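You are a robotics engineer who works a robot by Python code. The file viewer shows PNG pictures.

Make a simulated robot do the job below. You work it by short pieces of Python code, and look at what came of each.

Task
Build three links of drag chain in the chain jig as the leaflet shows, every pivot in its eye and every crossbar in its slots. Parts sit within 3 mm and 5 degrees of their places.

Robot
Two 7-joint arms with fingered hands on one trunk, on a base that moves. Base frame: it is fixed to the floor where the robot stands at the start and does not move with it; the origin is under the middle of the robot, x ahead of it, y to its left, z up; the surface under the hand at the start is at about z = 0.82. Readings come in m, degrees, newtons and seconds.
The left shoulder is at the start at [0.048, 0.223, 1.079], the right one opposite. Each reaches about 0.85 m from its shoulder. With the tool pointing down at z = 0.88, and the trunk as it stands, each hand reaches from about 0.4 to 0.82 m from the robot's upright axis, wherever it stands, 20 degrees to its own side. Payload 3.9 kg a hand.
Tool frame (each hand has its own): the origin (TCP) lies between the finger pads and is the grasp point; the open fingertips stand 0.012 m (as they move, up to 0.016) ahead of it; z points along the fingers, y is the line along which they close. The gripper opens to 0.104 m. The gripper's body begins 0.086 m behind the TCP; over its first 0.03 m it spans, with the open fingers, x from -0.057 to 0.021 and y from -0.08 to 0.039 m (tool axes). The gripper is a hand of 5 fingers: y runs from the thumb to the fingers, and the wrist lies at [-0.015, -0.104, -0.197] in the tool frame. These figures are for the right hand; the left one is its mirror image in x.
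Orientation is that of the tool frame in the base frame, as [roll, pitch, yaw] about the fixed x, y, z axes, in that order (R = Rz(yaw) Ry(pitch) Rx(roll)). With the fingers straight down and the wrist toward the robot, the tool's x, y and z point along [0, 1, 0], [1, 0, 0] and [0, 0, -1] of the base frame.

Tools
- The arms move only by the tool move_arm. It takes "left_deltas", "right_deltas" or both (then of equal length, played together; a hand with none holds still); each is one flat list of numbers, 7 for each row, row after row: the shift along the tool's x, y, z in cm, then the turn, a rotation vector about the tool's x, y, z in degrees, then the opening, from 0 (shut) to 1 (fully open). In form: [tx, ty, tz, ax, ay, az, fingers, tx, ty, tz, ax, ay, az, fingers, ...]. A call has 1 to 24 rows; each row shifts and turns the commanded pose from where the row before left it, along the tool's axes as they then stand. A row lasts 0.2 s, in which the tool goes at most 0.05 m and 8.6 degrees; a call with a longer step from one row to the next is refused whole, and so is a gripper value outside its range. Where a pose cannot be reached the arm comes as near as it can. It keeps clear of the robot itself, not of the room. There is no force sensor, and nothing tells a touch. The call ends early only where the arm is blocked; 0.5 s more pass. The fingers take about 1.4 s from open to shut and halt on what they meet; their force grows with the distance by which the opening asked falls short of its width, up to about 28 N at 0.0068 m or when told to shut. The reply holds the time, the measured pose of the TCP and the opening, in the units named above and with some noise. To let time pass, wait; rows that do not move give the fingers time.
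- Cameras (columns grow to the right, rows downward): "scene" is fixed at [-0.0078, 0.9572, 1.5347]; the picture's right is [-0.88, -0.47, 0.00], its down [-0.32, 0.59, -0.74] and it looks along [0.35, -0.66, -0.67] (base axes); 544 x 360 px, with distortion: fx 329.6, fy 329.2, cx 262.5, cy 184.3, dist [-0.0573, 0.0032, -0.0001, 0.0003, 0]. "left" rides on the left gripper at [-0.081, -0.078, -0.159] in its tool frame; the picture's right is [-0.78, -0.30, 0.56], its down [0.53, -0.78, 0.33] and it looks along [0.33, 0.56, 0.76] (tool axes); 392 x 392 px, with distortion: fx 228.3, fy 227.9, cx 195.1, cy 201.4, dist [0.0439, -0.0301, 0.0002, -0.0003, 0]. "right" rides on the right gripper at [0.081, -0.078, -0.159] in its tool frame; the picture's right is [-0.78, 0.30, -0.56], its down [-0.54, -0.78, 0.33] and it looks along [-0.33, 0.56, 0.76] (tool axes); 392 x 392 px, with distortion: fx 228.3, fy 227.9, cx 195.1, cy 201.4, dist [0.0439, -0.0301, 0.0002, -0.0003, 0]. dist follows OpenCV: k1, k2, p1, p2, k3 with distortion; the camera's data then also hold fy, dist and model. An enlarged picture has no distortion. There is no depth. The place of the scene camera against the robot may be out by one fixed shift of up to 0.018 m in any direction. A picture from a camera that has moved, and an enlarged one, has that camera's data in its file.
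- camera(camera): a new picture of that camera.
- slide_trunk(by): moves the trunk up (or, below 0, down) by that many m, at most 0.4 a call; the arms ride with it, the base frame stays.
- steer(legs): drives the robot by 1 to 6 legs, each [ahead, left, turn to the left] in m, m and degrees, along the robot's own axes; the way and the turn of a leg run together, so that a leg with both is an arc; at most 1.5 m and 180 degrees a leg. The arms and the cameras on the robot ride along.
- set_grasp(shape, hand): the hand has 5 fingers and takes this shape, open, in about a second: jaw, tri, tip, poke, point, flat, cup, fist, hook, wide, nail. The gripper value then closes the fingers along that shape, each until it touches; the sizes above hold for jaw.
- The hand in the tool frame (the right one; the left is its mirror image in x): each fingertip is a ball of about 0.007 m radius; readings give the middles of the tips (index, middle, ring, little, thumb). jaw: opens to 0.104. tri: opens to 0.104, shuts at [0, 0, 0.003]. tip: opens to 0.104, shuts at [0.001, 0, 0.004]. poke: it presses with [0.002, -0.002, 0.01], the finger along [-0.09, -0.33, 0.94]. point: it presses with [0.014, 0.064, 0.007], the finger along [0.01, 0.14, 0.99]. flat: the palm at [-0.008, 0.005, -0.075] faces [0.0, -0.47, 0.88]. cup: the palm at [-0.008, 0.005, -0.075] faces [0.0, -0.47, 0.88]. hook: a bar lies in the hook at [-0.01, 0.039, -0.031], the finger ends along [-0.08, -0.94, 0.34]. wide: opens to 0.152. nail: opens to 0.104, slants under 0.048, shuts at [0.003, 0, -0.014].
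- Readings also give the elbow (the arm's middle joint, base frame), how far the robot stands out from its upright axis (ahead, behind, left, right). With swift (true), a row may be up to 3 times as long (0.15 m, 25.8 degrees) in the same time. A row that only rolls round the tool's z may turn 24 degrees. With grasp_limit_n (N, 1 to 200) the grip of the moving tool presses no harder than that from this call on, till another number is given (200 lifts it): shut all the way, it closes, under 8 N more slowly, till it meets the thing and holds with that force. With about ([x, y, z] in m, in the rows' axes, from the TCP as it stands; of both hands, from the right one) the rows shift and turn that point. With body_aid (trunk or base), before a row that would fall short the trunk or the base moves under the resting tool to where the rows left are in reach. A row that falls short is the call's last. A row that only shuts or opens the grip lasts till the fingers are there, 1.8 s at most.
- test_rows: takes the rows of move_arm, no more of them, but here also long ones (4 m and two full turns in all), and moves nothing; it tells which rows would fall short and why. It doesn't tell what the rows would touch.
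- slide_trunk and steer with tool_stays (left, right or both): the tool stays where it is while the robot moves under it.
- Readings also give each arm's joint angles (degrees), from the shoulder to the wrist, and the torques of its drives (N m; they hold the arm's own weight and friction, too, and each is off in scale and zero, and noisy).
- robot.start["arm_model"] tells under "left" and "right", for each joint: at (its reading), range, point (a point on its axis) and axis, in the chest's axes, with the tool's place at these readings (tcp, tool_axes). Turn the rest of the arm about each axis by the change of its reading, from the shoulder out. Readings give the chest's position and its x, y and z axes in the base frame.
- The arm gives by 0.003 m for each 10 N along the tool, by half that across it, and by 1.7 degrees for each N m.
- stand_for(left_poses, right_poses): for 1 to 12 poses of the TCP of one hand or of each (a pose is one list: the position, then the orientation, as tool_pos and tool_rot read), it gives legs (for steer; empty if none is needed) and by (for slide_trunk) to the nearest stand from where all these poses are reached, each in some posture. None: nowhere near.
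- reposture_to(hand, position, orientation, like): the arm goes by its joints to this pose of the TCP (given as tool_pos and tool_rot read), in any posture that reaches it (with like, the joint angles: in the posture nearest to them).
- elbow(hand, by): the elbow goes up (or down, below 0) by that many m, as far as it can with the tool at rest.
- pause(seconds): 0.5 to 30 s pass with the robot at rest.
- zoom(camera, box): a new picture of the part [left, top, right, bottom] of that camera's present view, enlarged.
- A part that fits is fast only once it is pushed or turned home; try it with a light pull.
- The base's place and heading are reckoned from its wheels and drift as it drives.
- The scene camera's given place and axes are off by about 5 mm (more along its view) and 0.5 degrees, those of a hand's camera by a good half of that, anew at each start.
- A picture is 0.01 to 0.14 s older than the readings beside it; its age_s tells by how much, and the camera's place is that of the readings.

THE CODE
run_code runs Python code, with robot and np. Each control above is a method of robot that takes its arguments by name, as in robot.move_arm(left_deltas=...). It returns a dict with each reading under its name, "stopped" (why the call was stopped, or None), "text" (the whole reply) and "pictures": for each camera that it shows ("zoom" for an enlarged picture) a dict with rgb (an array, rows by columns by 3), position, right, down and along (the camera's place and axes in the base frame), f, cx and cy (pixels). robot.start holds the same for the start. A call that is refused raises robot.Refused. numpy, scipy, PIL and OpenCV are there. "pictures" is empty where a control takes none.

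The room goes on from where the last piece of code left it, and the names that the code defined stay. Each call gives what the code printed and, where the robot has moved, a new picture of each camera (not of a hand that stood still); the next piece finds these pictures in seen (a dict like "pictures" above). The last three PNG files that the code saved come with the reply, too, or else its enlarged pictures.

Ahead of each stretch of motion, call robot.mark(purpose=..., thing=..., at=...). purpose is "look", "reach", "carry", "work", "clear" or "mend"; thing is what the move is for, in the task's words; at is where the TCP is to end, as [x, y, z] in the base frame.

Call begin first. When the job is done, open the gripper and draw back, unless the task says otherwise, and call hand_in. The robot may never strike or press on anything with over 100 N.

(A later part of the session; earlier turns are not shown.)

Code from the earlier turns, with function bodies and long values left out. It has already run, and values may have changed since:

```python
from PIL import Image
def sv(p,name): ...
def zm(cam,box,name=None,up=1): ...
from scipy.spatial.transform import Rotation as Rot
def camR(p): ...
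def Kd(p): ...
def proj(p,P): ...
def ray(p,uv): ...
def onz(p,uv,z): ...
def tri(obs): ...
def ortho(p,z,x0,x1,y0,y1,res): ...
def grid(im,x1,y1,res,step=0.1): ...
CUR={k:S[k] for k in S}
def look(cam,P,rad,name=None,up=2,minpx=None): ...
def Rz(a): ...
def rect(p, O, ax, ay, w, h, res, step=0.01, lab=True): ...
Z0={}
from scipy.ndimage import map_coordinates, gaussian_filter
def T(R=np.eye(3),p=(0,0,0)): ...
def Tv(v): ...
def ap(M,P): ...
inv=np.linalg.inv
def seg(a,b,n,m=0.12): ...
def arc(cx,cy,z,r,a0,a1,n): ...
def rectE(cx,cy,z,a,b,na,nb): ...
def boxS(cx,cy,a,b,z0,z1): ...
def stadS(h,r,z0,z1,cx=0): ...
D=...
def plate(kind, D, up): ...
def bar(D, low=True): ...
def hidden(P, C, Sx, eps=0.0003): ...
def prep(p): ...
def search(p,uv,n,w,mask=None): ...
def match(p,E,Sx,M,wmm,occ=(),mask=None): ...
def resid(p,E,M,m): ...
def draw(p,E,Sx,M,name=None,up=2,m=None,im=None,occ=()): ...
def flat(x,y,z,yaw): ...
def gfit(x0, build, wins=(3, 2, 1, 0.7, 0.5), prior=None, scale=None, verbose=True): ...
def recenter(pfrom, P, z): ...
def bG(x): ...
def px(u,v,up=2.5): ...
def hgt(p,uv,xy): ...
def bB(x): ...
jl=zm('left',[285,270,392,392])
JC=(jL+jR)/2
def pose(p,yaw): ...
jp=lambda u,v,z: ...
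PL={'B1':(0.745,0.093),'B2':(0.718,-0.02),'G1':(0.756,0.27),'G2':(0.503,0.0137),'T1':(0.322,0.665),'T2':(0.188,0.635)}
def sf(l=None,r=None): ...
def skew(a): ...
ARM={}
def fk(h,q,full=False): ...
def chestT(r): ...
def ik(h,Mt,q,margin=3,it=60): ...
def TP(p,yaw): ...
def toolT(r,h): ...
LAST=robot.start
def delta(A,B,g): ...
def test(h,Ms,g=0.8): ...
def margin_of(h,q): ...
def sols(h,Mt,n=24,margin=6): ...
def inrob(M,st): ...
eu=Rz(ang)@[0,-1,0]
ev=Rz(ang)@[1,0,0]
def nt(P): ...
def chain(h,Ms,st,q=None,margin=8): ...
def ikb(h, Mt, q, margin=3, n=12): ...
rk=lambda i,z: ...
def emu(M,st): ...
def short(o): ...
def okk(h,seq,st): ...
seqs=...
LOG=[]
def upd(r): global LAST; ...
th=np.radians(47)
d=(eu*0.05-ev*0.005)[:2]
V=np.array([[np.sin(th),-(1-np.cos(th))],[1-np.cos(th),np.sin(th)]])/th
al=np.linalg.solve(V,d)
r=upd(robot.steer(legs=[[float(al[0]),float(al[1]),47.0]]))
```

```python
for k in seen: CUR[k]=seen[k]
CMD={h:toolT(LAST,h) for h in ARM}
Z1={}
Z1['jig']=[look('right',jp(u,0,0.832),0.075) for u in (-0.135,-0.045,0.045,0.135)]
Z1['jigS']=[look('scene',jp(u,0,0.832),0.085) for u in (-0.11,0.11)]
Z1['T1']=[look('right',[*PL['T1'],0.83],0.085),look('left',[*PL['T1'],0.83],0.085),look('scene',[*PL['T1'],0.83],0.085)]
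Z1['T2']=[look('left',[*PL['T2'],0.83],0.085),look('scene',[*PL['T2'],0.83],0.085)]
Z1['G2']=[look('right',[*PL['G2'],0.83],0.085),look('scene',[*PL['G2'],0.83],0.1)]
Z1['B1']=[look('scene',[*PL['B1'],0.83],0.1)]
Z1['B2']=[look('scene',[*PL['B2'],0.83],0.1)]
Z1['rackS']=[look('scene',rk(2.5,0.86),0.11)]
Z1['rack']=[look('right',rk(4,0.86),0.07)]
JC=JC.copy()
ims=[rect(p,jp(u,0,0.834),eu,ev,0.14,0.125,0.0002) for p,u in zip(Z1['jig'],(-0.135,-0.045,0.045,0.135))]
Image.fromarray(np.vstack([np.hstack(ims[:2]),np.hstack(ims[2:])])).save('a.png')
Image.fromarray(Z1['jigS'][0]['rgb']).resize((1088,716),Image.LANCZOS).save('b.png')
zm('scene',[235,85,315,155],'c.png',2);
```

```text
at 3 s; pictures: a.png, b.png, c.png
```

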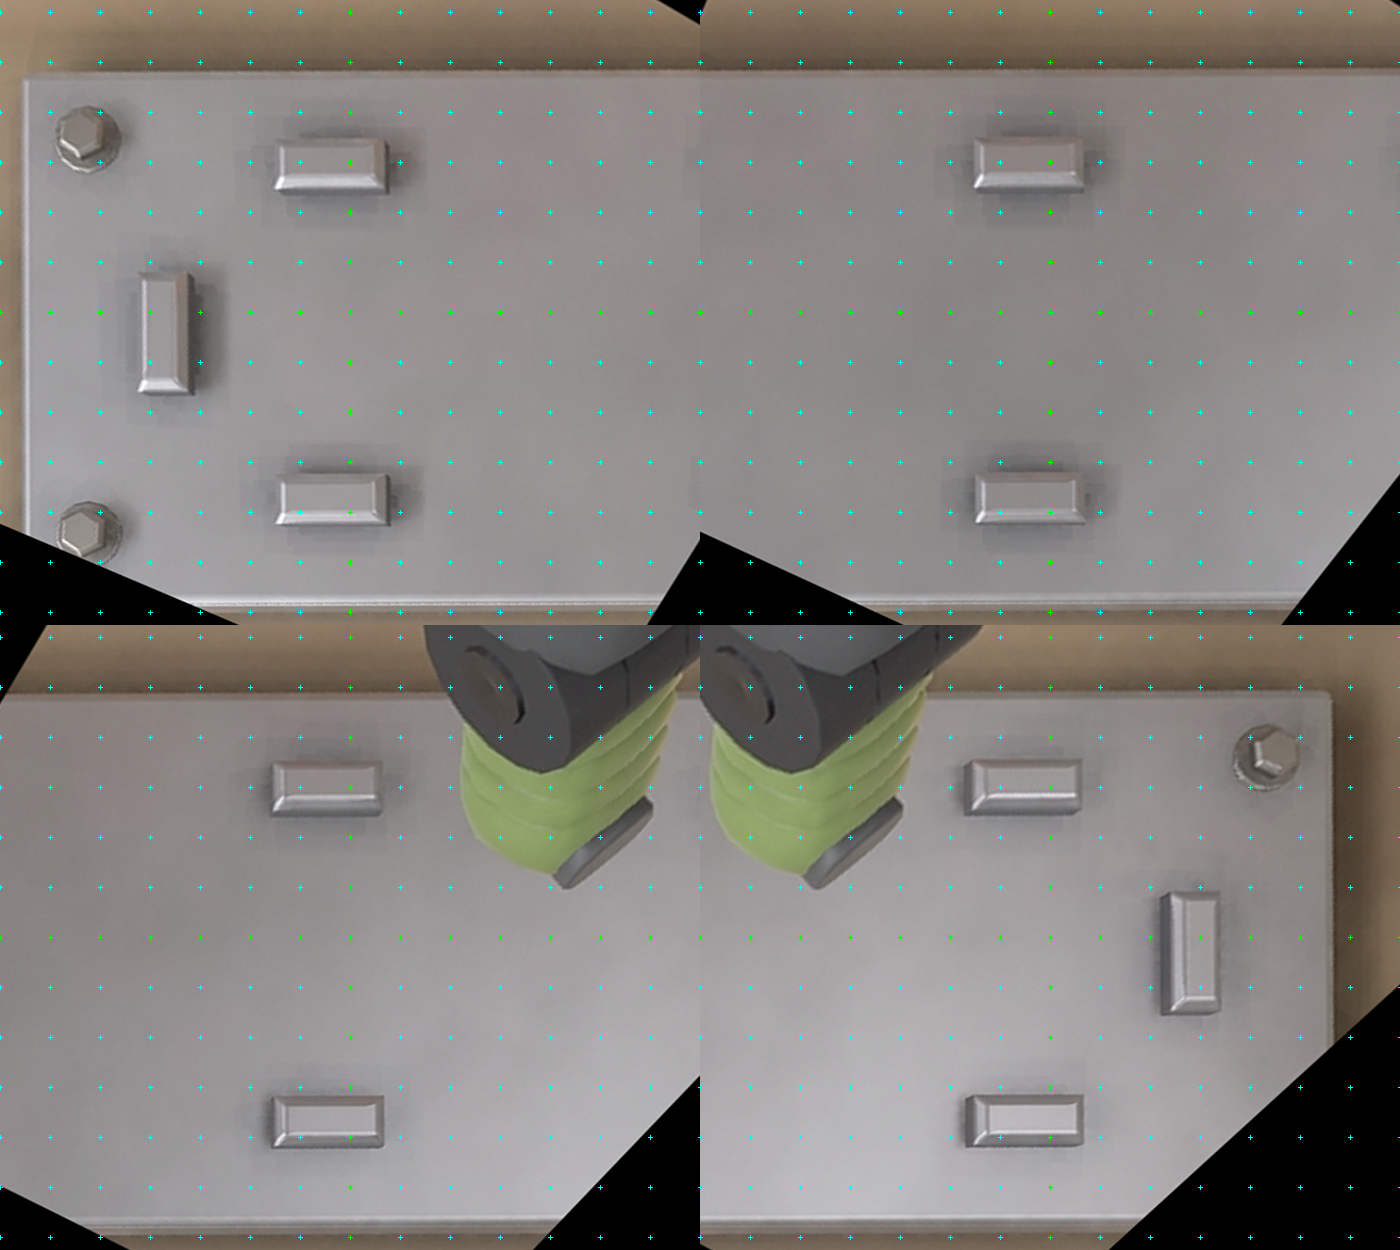

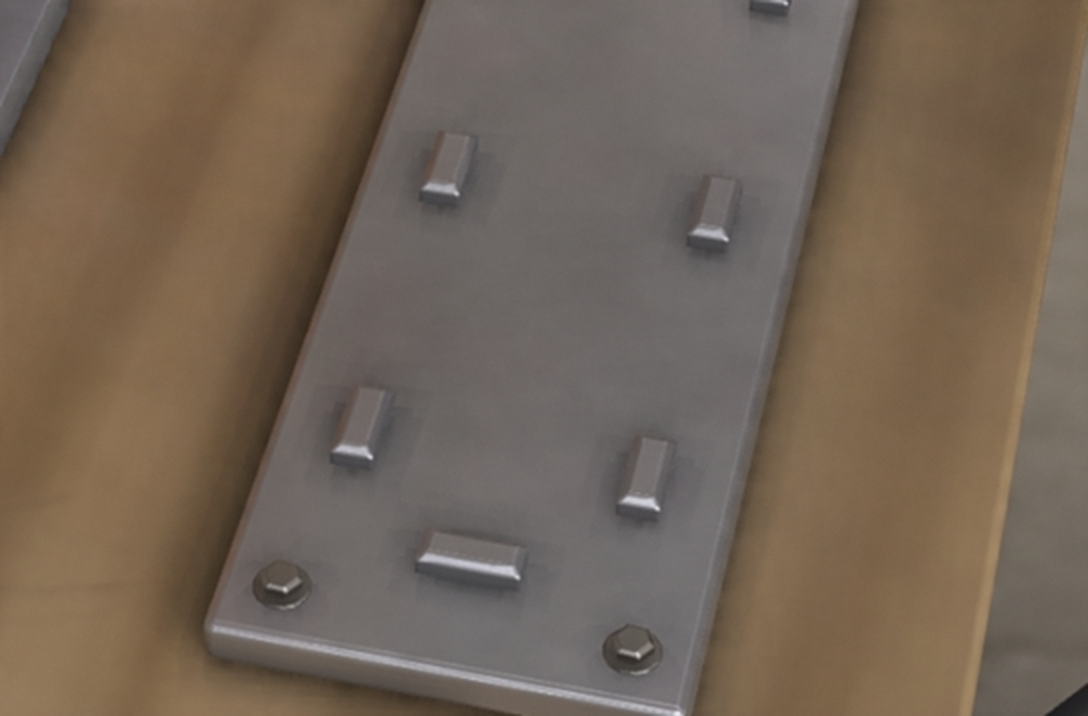

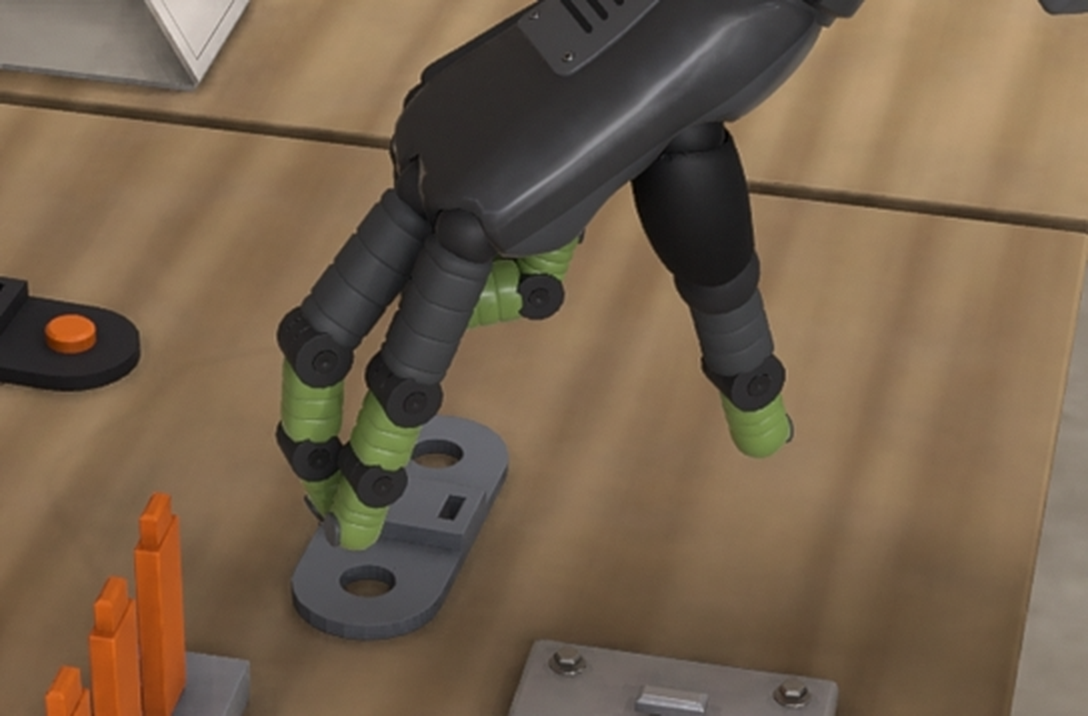

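```python
DJ=dict(lv=.0334,le=.1684,a=.011,b=.005,c=.012,hl=.0025,ht=.005,ch=.0025,L=.196,Wd=.053,wu=.1838,wv=.0395,wr=.0065)
def jig(d,outline=False):
    E=[];Sx=[]
    lugs=[(u,s*d['lv'],d['a'],d['b']) for u in (-.135,-.045,.045,.135) for s in (1,-1)]+[(s*d['le'],0,d['b'],d['c']) for s in (1,-1)]
    for u,v,a,b in lugs:
        na,nb=(7,4) if a>b else (4,7)
        E+=rectE(u,v,d['hl'],a,b,na,nb)+rectE(u,v,0,a,b,na,nb)
        Sx.append(boxS(u,v,a,b,0,d['hl']))
    for s in (1,-1):
        for q in (1,-1):
            E.append(arc(s*d['wu'],q*d['wv'],0.0006,d['wr'],0,360,16)); Sx.append(boxS(s*d['wu'],q*d['wv'],.004,.004,0,.005))
    return np.vstack(E),Sx
keys=['lv','le','a','b','c','hl','wu','wv','wr']
j0=jp(-0.0038,-0.0036,0.8315)
def bJ(x):
    d=dict(DJ); d.update(zip(keys,x[6:])); E,Sx=jig(d)
    M=flat(*x[:4])@Tv([0,0,0,x[4],x[5],0])
    return [(p,E,Sx,M) for p in Z1['jig']]
x=gfit([*j0,-74.3,0,0]+[DJ[k] for k in keys],bJ,wins=(1.2,1,.7,.5,.4))
print(x[:6],dict(zip(keys,np.round(x[6:]*1000,2))))
B=bJ(x); draw(*B[0],'a.png',2.5); draw(*B[3],'b.png',2.5)
```

```text
fit: [(157, 393, np.float64(0.087)), (105, 393, np.float64(0.053)), (112, 393, np.float64(0.072)), (173, 393, np.float64(0.075))]
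[  0.3108   0.2444   0.8281 -74.3374  -0.0029  -0.0029] {'lv': np.float64(33.61), 'le': np.float64(168.57), 'a': np.float64(10.83), 'b': np.float64(4.89), 'c': np.float64(11.93), 'hl': np.float64(5.18), 'wu': np.float64(185.54), 'wv': np.float64(40.22), 'wr': np.float64(6.76)}
at 3 s; pictures: a.png, b.png
```

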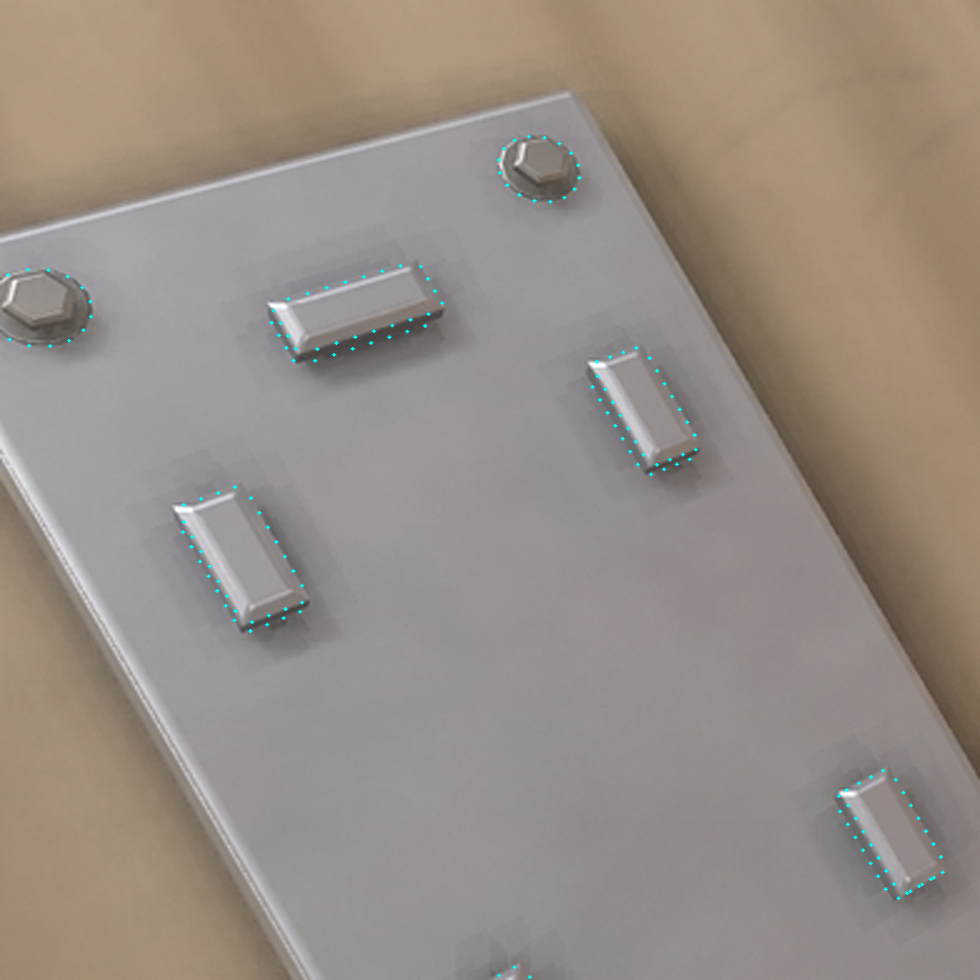

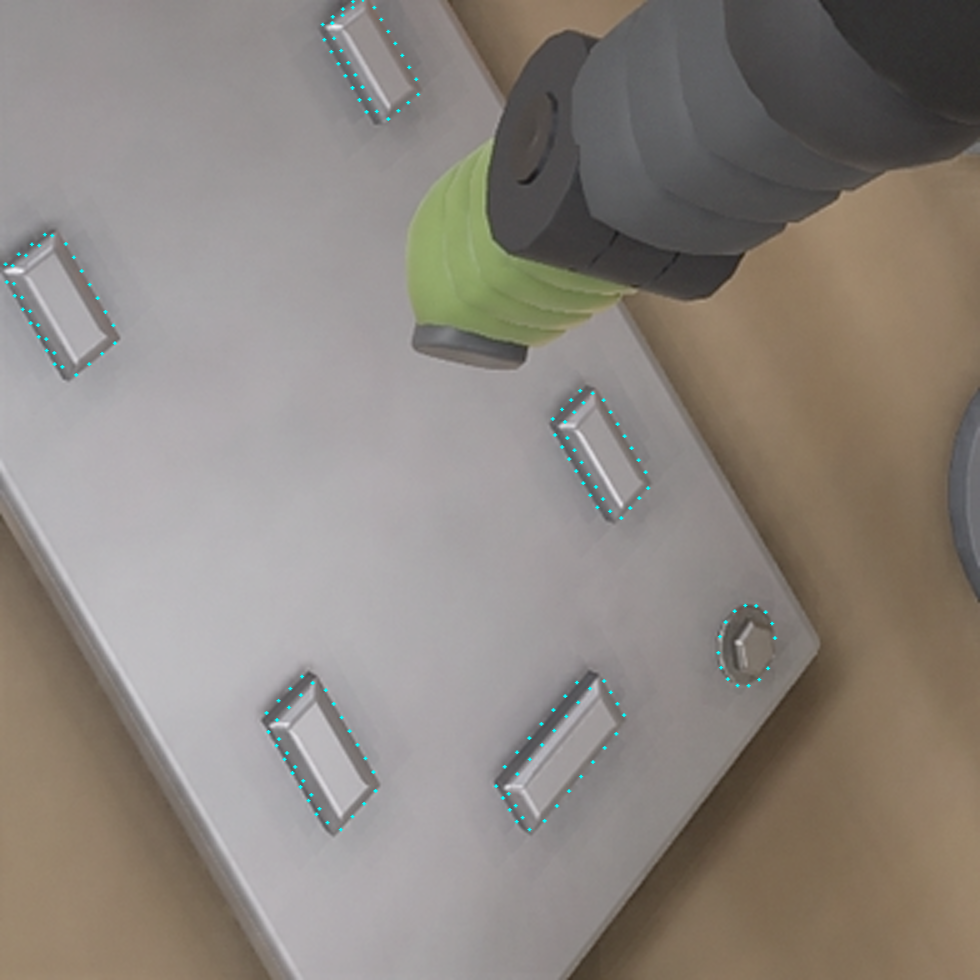

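```python
from scipy.interpolate import CubicSpline, PchipInterpolator
DJ.update(lv=.0335,le=.1685,a=.011,b=.005,c=.012,hl=.004,wu=.1853,wv=.040,wr=.0067)
MOD={'J':jig(DJ),'B1':plate('B',D,1),'B2':plate('B',D,1),'G1':plate('G',D,-1),'G2':plate('G',D,1),'T1':plate('B',D,-1),'T2':plate('B',D,-1)}
def fit1(pics,name,x0,wins=(3,2,1.2,.7,.5),free=False,occ=(),verbose=True):
    E,Sx=MOD[name]
    def b(x):
        M=flat(*x[:4])
        if free: M=M@Tv([0,0,0,x[4],x[5],0])
        return [(p,E,Sx,M,occ) for p in pics]
    x=gfit(list(x0)+([0,0] if free and len(x0)==4 else []),b,wins=wins,verbose=verbose)
    return x,b(x)
xb2,B=fit1(Z0['B2'],'B2',[0.7205,-0.0215,0.817,14],wins=(5,4,3,2,1,.5)); print(xb2); draw(*B[0][:4],'a.png',2)
xj0,B=fit1([Z0['jigR'][0]],'J',[JC[0]+0.0005,JC[1]+0.002,0.829,-74.4],wins=(3,2,1,.5)); print('jig from start stand',xj0); draw(*B[0][:4],'b.png',2)
xj1,B=fit1(Z1['jig'],'J',[0.3108,0.2444,0.829,-74.34],wins=(1,.7,.5)); print('jig now',xj1)
xg2,B=fit1(Z1['G2'][:1],'G2',[0.500,0.0155,0.817,-78],wins=(4,3,2,1,.5)); print('G2 now',xg2); draw(*B[0][:4],'c.png',2)

def path(A,Ws,vmax=0.04,wmax=8.0,nmin=2,ease=True):
    # smooth way from pose A through the poses Ws; returns the poses, one a row
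    Ms=[A]+list(Ws); P=np.array([M[:3,3] for M in Ms])
    rv=[np.zeros(3)]
    for M in Ms[1:]: rv.append(Rot.from_matrix(M[:3,:3]@A[:3,:3].T).as_rotvec())
    rv=np.array(rv)
    c=np.maximum(np.linalg.norm(np.diff(P,axis=0),axis=1)/vmax,np.degrees(np.linalg.norm(np.diff(rv,axis=0),axis=1))/wmax)+1e-6
    s=np.r_[0,np.cumsum(c)]; f=PchipInterpolator(s,np.c_[P,rv])
    ss=np.linspace(0,s[-1],600); Y=f(ss)
    cc=np.r_[0,np.cumsum(np.maximum(np.linalg.norm(np.diff(Y[:,:3],axis=0),axis=1)/vmax,np.degrees(np.linalg.norm(np.diff(Y[:,3:],axis=0),axis=1))/wmax)+1e-9)]
    L=cc[-1]; n=nmin
    while True:
        k=np.arange(n); w=np.minimum(1,np.minimum((k+1)/2.2,(n-k)/2.8)) if ease else np.ones(n)
        if w.sum()>=L: break
        n+=1
    Y=f(np.interp(np.cumsum(w)/w.sum()*L,cc,ss))
    return [T(Rot.from_rotvec(y[3:]).as_matrix()@A[:3,:3],y[:3]) for y in Y]
GR={'left':1.0,'right':1.0}
def rows_of(h,Ms,g):
    A=CMD[h]; rows=[]
    gs=np.broadcast_to(g,(len(Ms),))
    for B,gi in zip(Ms,gs): rows+=delta(A,B,float(gi)); A=B
    return [float(v) for v in rows]
def perr(h,M=None):
    M=CMD[h] if M is None else M; Mm=toolT(LAST,h)
    d=Mm[:3,3]-M[:3,3]; r=np.degrees(Rot.from_matrix(Mm[:3,:3]@M[:3,:3].T).as_rotvec())
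    return np.round([d@eu*1000,d@ev*1000,d[2]*1000],1),np.round([r@eu,r@ev,r[2]],2)
def run(h,Ms,g=None,check=True,**kw):
    g=GR[h] if g is None else g
    rows=rows_of(h,Ms,g)
    if check:
        t=robot.test_rows(**{h+'_deltas':rows})['text']
        if not t.startswith('every'): raise Exception(t)
    r=upd(robot.move_arm(**{h+'_deltas':rows},**kw))
    CMD[h]=Ms[-1]; GR[h]=float(np.ravel(g)[-1])
    print('t',r['t'],'stopped',r['stopped'],'rows',len(Ms),'pos',r[h+'_tool_pos'],r[h+'_tool_rot'],'err(u,v,z)',*perr(h),'gap',r[h+'_finger_gap'],'q',r[h+'_joint angles'])
    return r
```

```text
fit: [(328, 328, np.float64(0.071))]
[ 0.7251 -0.0225  0.8169 12.1728]
fit: [(77, 431, np.float64(0.079))]
jig from start stand [  0.3155   0.2431   0.8296 -74.6753]
fit: [(158, 400, np.float64(0.196)), (113, 400, np.float64(0.163)), (110, 400, np.float64(0.152)), (170, 400, np.float64(0.198))]
jig now [  0.3108   0.2444   0.8294 -74.2915]
fit: [(282, 294, np.float64(0.081))]
G2 now [  0.4995   0.0162   0.8167 -77.6166]
at 3 s; pictures: a.png, b.png, c.png
```

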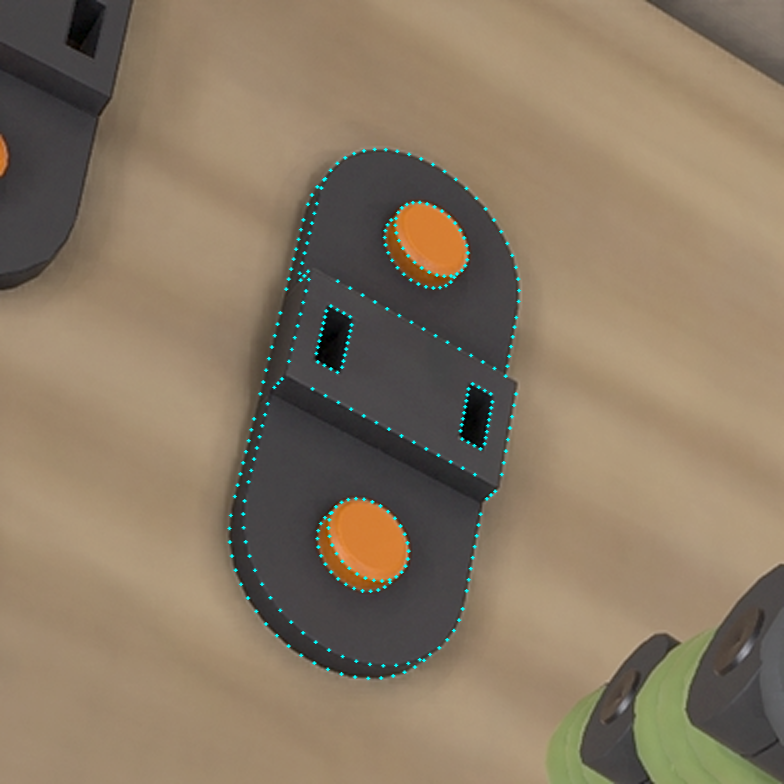

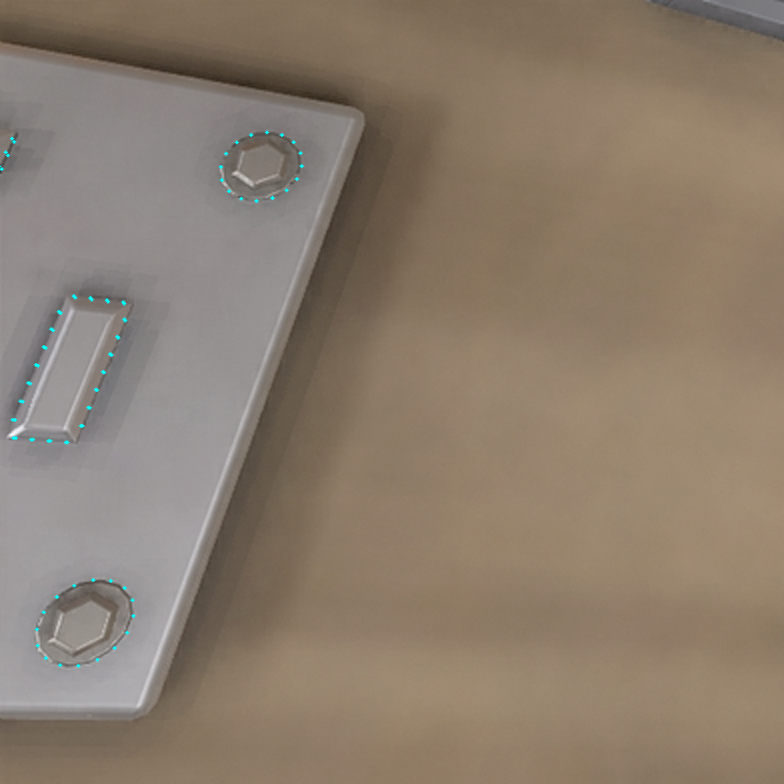

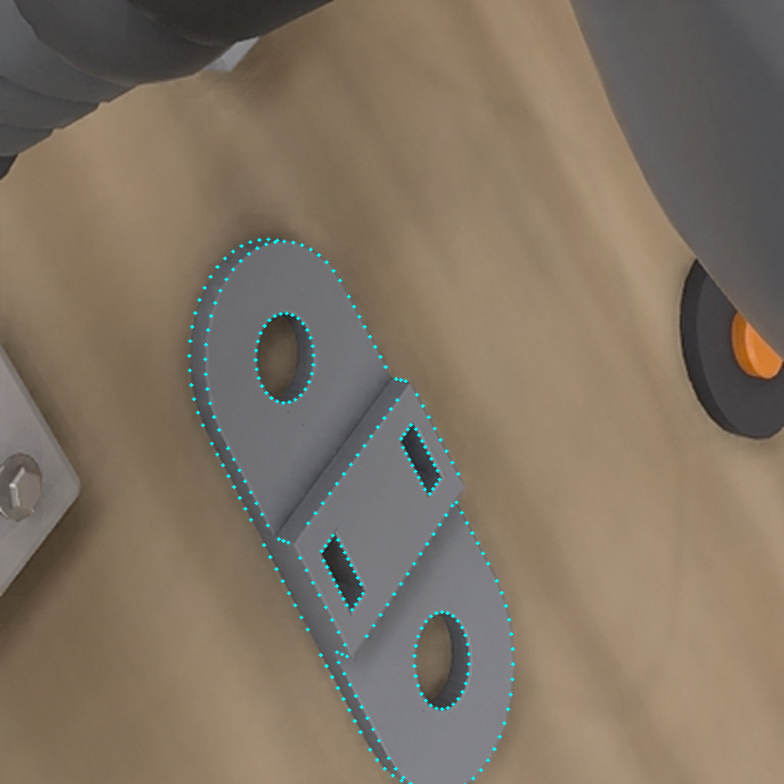

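```python
ang=15.7; eu=Rz(ang)@[0,-1,0]; ev=Rz(ang)@[1,0,0]
OB={'J':flat(0.3108,0.2444,0.8294,-74.3),'B2':flat(0.7218,-0.0183,0.817,12.6),'G2':flat(0.4995,0.0162,0.8167,-77.6)}
H=TP([0.7218,-0.0183,0.878],12.6)
Ms=path(CMD['right'],[TP([0.53,0.09,0.99],75),TP([0.695,-0.008,0.92],22),H])
print(len(Ms))
r=run('right',Ms,np.linspace(1,0.72,len(Ms))); print(r['right_fingertips'],r['right_elbow'],r['chest position'])
```

```text
18
t 8.2 stopped None rows 18 pos [0.719, -0.0195, 0.8776] [179.8, -0.1, 12.7] err(u,v,z) [ 0.4 -3.  -0.4] [ 0.09 -0.21  0.1 ] gap 0.0738 q [117.9, 50.0, -126.1, 71.5, -94.7, 104.0, -40.4]
[[0.0088, 0.046, 0.0034], [-0.0089, 0.0444, 0.0034], [-0.0247, -0.0074, -0.055], [-0.0366, -0.008, -0.0623], [-0.0002, -0.0448, 0.0029]] [0.5257, -0.1736, 1.1435] [0.0145, -0.0421, 1.0832]
at 8 s; pictures: scene, right
```

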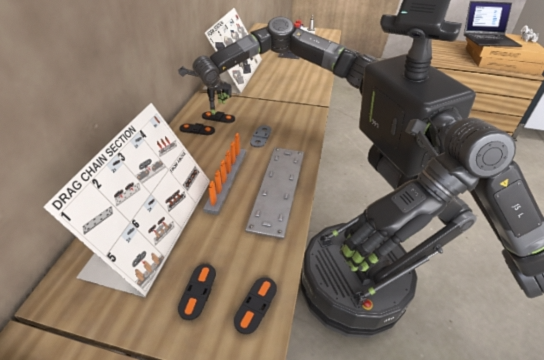

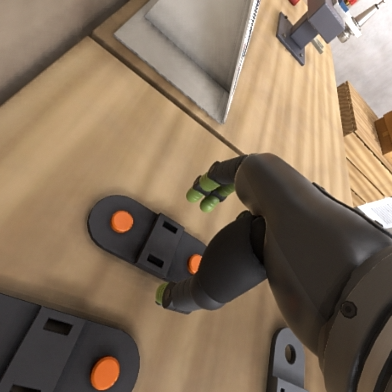

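```python
print(LAST['text'])
Z2={}
Z2['B2']=[look('right',OB['B2'][:3,3]+[0,0,.008],0.075)]
Z2['B1']=[zm('right',[0,280,150,392])]
Z2['G2']=[zm('right',[255,315,325,392])]
Z2['hS']=[zm('scene',[175,80,265,140],'c.png',2)]
x,B=fit1(Z2['B2'],'B2',[0.7218,-0.0183,0.817,12.6],wins=(5,4,3,2,1,.5,.3),free=True); print(x); draw(*B[0][:4],'a.png',2.5)
x,B=fit1(Z2['B1'],'B1',[0.7218+0.0209-0.0009,-0.0183+0.1172,0.817,16.35],wins=(5,4,3,2,1,.5,.3),free=True); print(x); draw(*B[0][:4],'b.png',2.5)
```

```text
t: 8.2
left_tool_pos: [-0.0146, 0.5356, 1.0715]
left_tool_rot: [-179.9, 0.1, 137.2]
left_finger_gap: 0.1037
left_shape: jaw
left_fingertips: [[-0.0061, 0.0576, 0.002], [0.0108, 0.059, 0.0033], [0.0282, 0.0607, -0.0003], [0.0429, 0.0572, -0.0195], [-0.0001, -0.059, 0.002]]
left_joint angles: [64.7, 74.6, -10.4, 112.7, 80.4, -105.0, 25.6]
left_joint torques: [8.0, 5.69, 5.1, -0.16, -0.35, 0.66, 0.0]
left_elbow: [-0.2954, 0.4159, 1.0456]
right_tool_pos: [0.719, -0.0195, 0.8776]
right_tool_rot: [179.8, -0.1, 12.7]
right_finger_gap: 0.0738
right_shape: tri
right_fingertips: [[0.0088, 0.046, 0.0034], [-0.0089, 0.0444, 0.0034], [-0.0247, -0.0074, -0.055], [-0.0366, -0.008, -0.0623], [-0.0002, -0.0448, 0.0029]]
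right_joint angles: [117.9, 50.0, -126.1, 71.5, -94.7, 104.0, -40.4]
right_joint torques: [15.24, -1.21, 4.21, -0.89, -0.47, 0.78, 0.3]
right_elbow: [0.5257, -0.1736, 1.1435]
right joints allow a turn about the tool's z of: [50.0, -120.0]
trunk travel left (down, up): [-0.2, 0.191]
robot x, y, heading: [0.0052, -0.0493, 47.3]
stands out: [0.609, 0.415, 0.611, 0.56]
chest position: [0.0145, -0.0421, 1.0832]
chest axes: [[0.6734, 0.7272, -0.1328], [-0.7337, 0.6794, -0.0002], [0.0901, 0.0976, 0.9911]]
fit: [(0, 322, None)]
[ 0.7218 -0.0183  0.817  12.6     0.      0.    ]
fit: [(98, 316, np.float64(0.184))]
[ 0.7414  0.0961  0.8027 22.397  -0.1332  0.0054]
at 8 s; pictures: c.png, a.png, b.png
```

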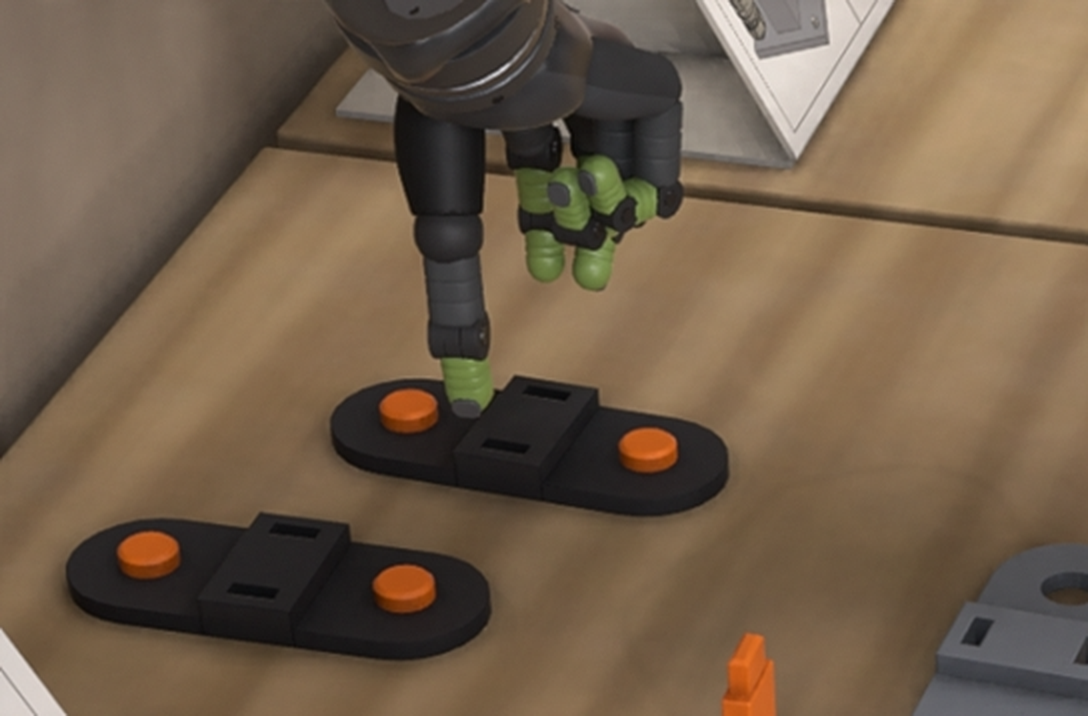

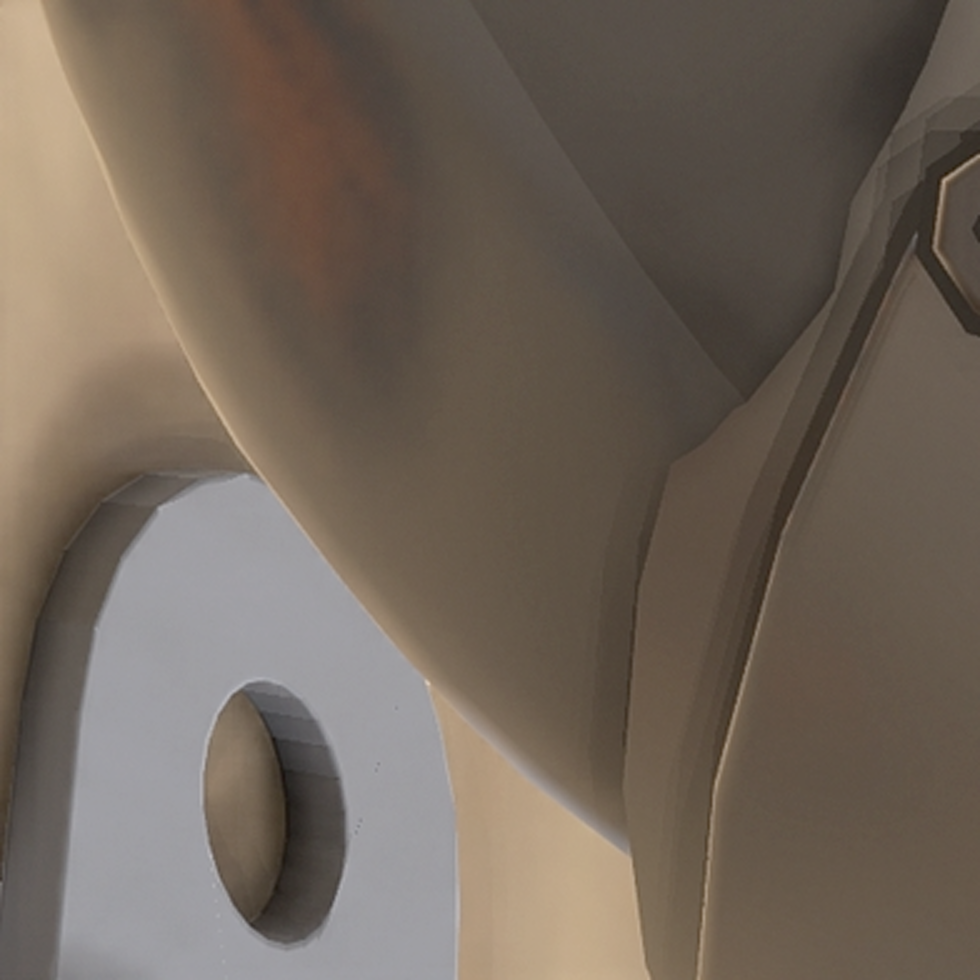

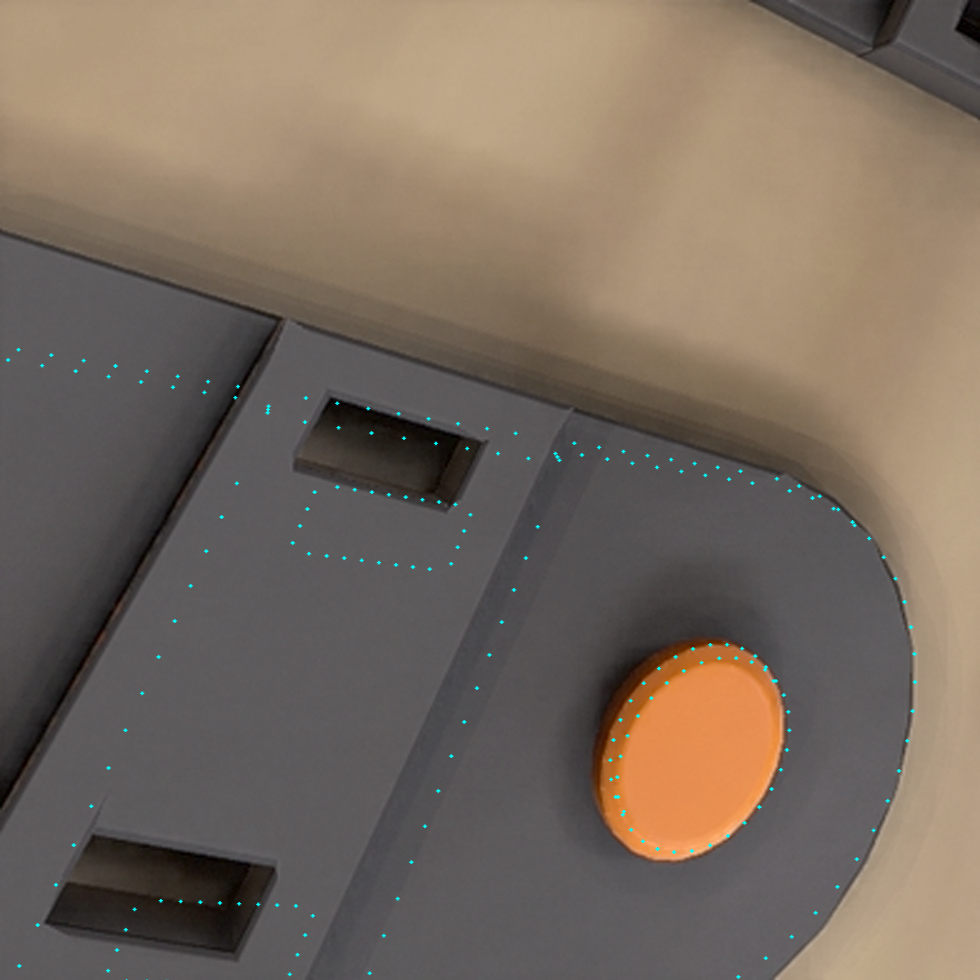

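```python
def refresh(*cams):
    for c in cams: CUR[c]=robot.camera(camera=c)['pictures'][c]
refresh('right','scene','left')
def coarse(pics,E,Sx,M,rad=0.008,step=0.001,occ=(),yaws=(0,)):
    best=(-1,None); offs=np.arange(-rad,rad+1e-9,step)
    G=[]
    for p in pics:
        pxm=p['f']/np.linalg.norm(M[:3,3]-p['position'])/1000
        g=prep(p); sg=max(0.5,step*1000*pxm*0.35)
        gx=np.stack([gaussian_filter(c,sg,order=(0,1)) for c in g])*sg; gy=np.stack([gaussian_filter(c,sg,order=(1,0)) for c in g])*sg
        vis=~hidden(E[:,:3],ap(inv(M),p['position']),Sx); G.append((p,gx,gy,E[vis]))
    for yw in yaws:
      M1=M@flat(0,0,0,yw)
      for dx in offs:
        for dy in offs:
            M2=T(p=[dx,dy,0])@M1; sc=0
            for p,gx,gy,Ev in G:
                P=ap(M2,Ev[:,:3]); uv=proj(p,P); t=proj(p,P+Ev[:,3:]@M2[:3,:3].T*1e-4)-uv; t/=np.linalg.norm(t,axis=1,keepdims=True)+1e-12
                i=np.round(uv).astype(int); ok=(i[:,0]>=0)&(i[:,1]>=0)&(i[:,0]<gx.shape[2])&(i[:,1]<gx.shape[1]); i=i[ok]; t=t[ok]
                v=np.linalg.norm(-gx[:,i[:,1],i[:,0]]*t[:,1]+gy[:,i[:,1],i[:,0]]*t[:,0],axis=0)
                sc+=np.minimum(v,6).sum()
            if sc>best[0]: best=(sc,M2)
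    return best[1]
def xyzy(M): return np.r_[M[:3,3],np.degrees(np.arctan2(M[1,0],M[0,0]))]
def locate(pics,name,M,rad=0.008,free=False,wins=(1.2,.8,.5,.4),occ=(),yaws=(0,),step=0.001):
    M=coarse(pics,*MOD[name],M,rad,step,yaws=yaws)
    x,B=fit1(pics,name,xyzy(M),wins=wins,free=free,occ=occ); print(name,x); return x,B
Z2['B2']=[look('right',OB['B2'][:3,3]+[0,0,.008],0.075)]
x,B=locate(Z2['B2'],'B2',OB['B2'],free=True); draw(*B[0][:4],'a.png',2.5); xB2=x
x,B=locate(Z2['B1'],'B1',flat(0.7418,0.0989,0.817,16.35),free=True); draw(*B[0][:4],'b.png',2.5); xB1=x
```

```text
fit: [(270, 320, np.float64(0.101))]
B2 [ 0.7286 -0.0243  0.8175 12.3423  0.0025 -0.0011]
fit: [(189, 306, np.float64(0.078))]
B1 [ 0.7495  0.0928  0.8178 16.1859 -0.0093  0.005 ]
at 8 s; pictures: a.png, b.png
```

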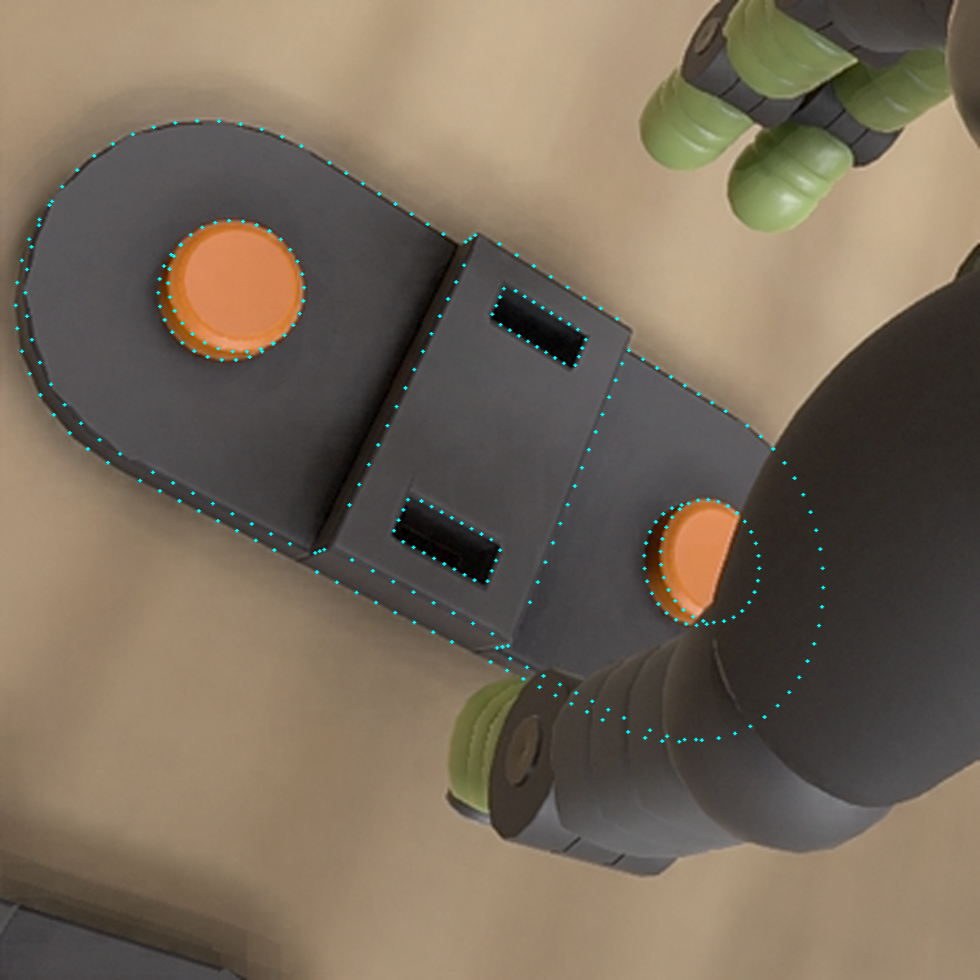

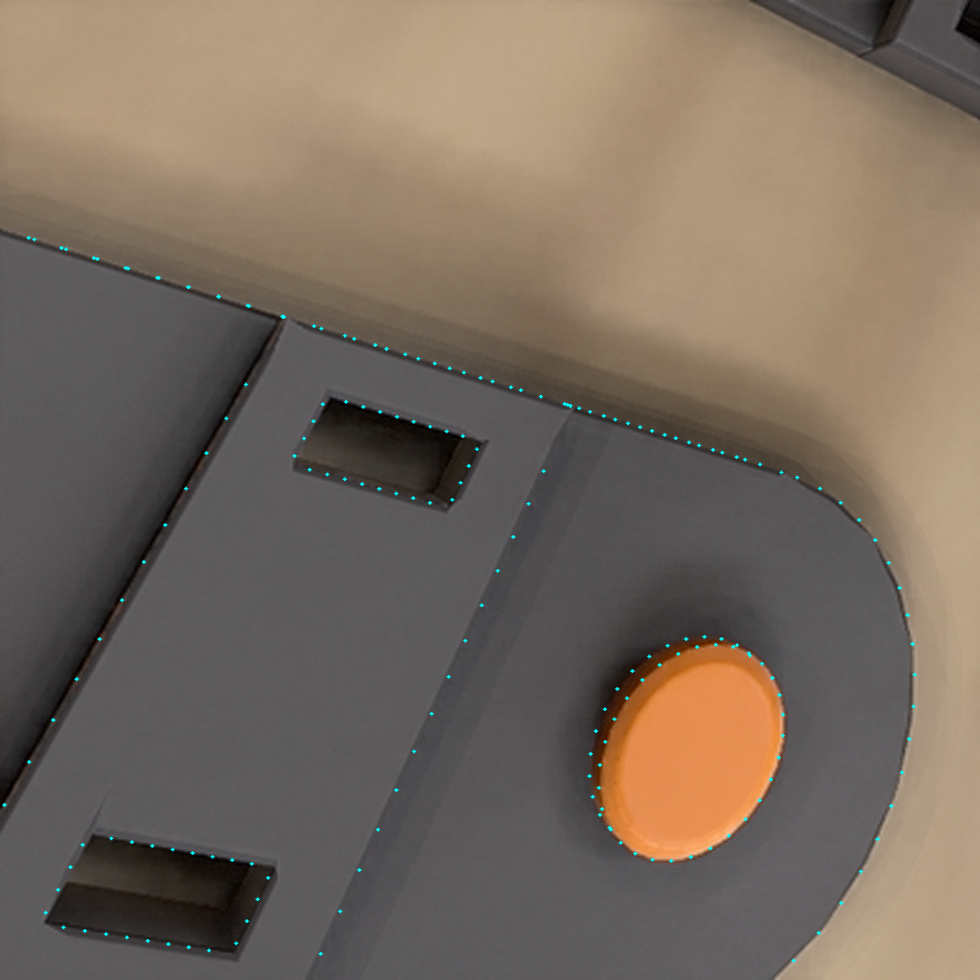

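```python
OBS=[]
def addobs(pics,cam,stop,phase,name,M,rad=0.008,key=None,occ=(),show=None,free=True,step=0.001):
    x,B=locate(pics,name,M,rad=rad,free=free,occ=occ,step=step)
    for b in B:
        m=match(b[0],b[1],b[2],b[3],0.4,occ); r=resid(b[0],b[1],b[3],m)
        k=abs(r/m['w'])<max(1.0,0.25*m['pxm'])
        m=dict(i=m['i'][k],q=m['q'][k],n=m['n'][k],w=m['w'][k],pxm=m['pxm'])
        OBS.append(dict(p=b[0],cam=cam,stop=stop,phase=phase,key=key or name,E=b[1],m=m))
    if show: draw(*B[0][:4],show,2,occ=occ)
    return x
addobs(Z0['G2'],'right',0,0,'G2',flat(0.5031,0.0137,0.8165,-78.09),0.001)
addobs(Z0['G1'][:1],'right',0,0,'G1',flat(0.7564,0.2718,0.8309,-75),0.001)
addobs(Z0['G1'][1:],'left',0,0,'G1',flat(0.755,0.2675,0.8307,-75),0.001)
addobs(Z0['B1'][:1],'right',0,0,'B1',flat(0.746,0.0947,0.8173,15.9),0.001)
addobs(Z0['B1'][1:],'left',0,0,'B1',flat(0.7445,0.0903,0.8168,15.9),0.001)
addobs(Z0['B2'],'right',0,0,'B2',flat(0.7251,-0.0225,0.8169,12.17),0.001)
addobs(Z0['jigR'],'right',0,0,'J',flat(0.3155,0.2431,0.8296,-74.675),0.001,free=False)
addobs([jl],'left',0,0,'J',flat(0.3135,0.2395,0.8296,-74.7),0.004,free=False)
addobs(Z1['jig'],'right',1,1,'J',OB['J'],0.001)
addobs(Z1['G2'][:1],'right',1,1,'G2',OB['G2'],0.001)
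addobs(Z2['B2'],'right',2,1,'B2',flat(*xB2[:4]),0.001)
addobs(Z2['B1'],'right',2,1,'B1',flat(*xB1[:4]),0.001)
def guessT(p,uv1,uv2): pass
addobs(Z1['T1'][:1],'right',1,1,'T1',flat(0.316,0.664,0.831,-75),0.012,show='a.png')
addobs(Z1['T1'][1:2],'left',1,1,'T1',flat(0.316,0.664,0.831,-75),0.012,show='b.png')
addobs(Z1['T2'][:1],'left',1,1,'T2',flat(0.18,0.635,0.831,-80),0.012,show='c.png')
```

```text
fit: [(290, 290, np.float64(0.09))]
G2 [  0.503    0.0137   0.8163 -78.116   -0.0046  -0.0013]
fit: [(265, 265, np.float64(0.112))]
G1 [  0.7569   0.272    0.8305 -74.8334   0.002    0.0024]
fit: [(263, 264, np.float64(0.085))]
G1 [  0.7548   0.2675   0.8308 -74.9944  -0.0009   0.0011]
fit: [(328, 328, np.float64(0.069))]
B1 [ 0.7457  0.0946  0.8175 15.9123 -0.0031  0.0019]
fit: [(328, 328, np.float64(0.094))]
B1 [ 0.7445  0.0904  0.8168 15.9207  0.0037 -0.001 ]
fit: [(328, 328, np.float64(0.08))]
B2 [ 0.7252 -0.0225  0.8168 12.1814  0.0017 -0.0006]
fit: [(76, 431, np.float64(0.08))]
J [  0.3154   0.2431   0.8296 -74.6561]
fit: [(132, 421, np.float64(0.196))]
J [  0.3148   0.2396   0.8283 -74.3285]
fit: [(162, 400, np.float64(0.195)), (113, 400, np.float64(0.159)), (110, 400, np.float64(0.131)), (170, 400, np.float64(0.182))]
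J [  0.3108   0.2444   0.8292 -74.3412   0.0024  -0.0036]
fit: [(282, 294, np.float64(0.077))]
G2 [  0.4997   0.0159   0.8163 -77.7412  -0.0046  -0.0035]
fit: [(270, 320, np.float64(0.101))]
B2 [ 0.7286 -0.0243  0.8175 12.3421  0.0026 -0.0011]
fit: [(190, 305, np.float64(0.076))]
B1 [ 0.7495  0.0928  0.8178 16.1867 -0.0095  0.0048]
fit: [(204, 204, np.float64(0.075))]
T1 [  0.3106   0.6644   0.8302 -74.4422   0.0004  -0.0041]
fit: [(203, 205, np.float64(0.084))]
T1 [  0.3129   0.6598   0.8315 -74.6181  -0.0019  -0.0032]
fit: [(108, 203, np.float64(0.218))]
T2 [  0.1703   0.6219   0.8321 -81.2209  -0.005   -0.023 ]
at 8 s; pictures: a.png, b.png, c.png
```

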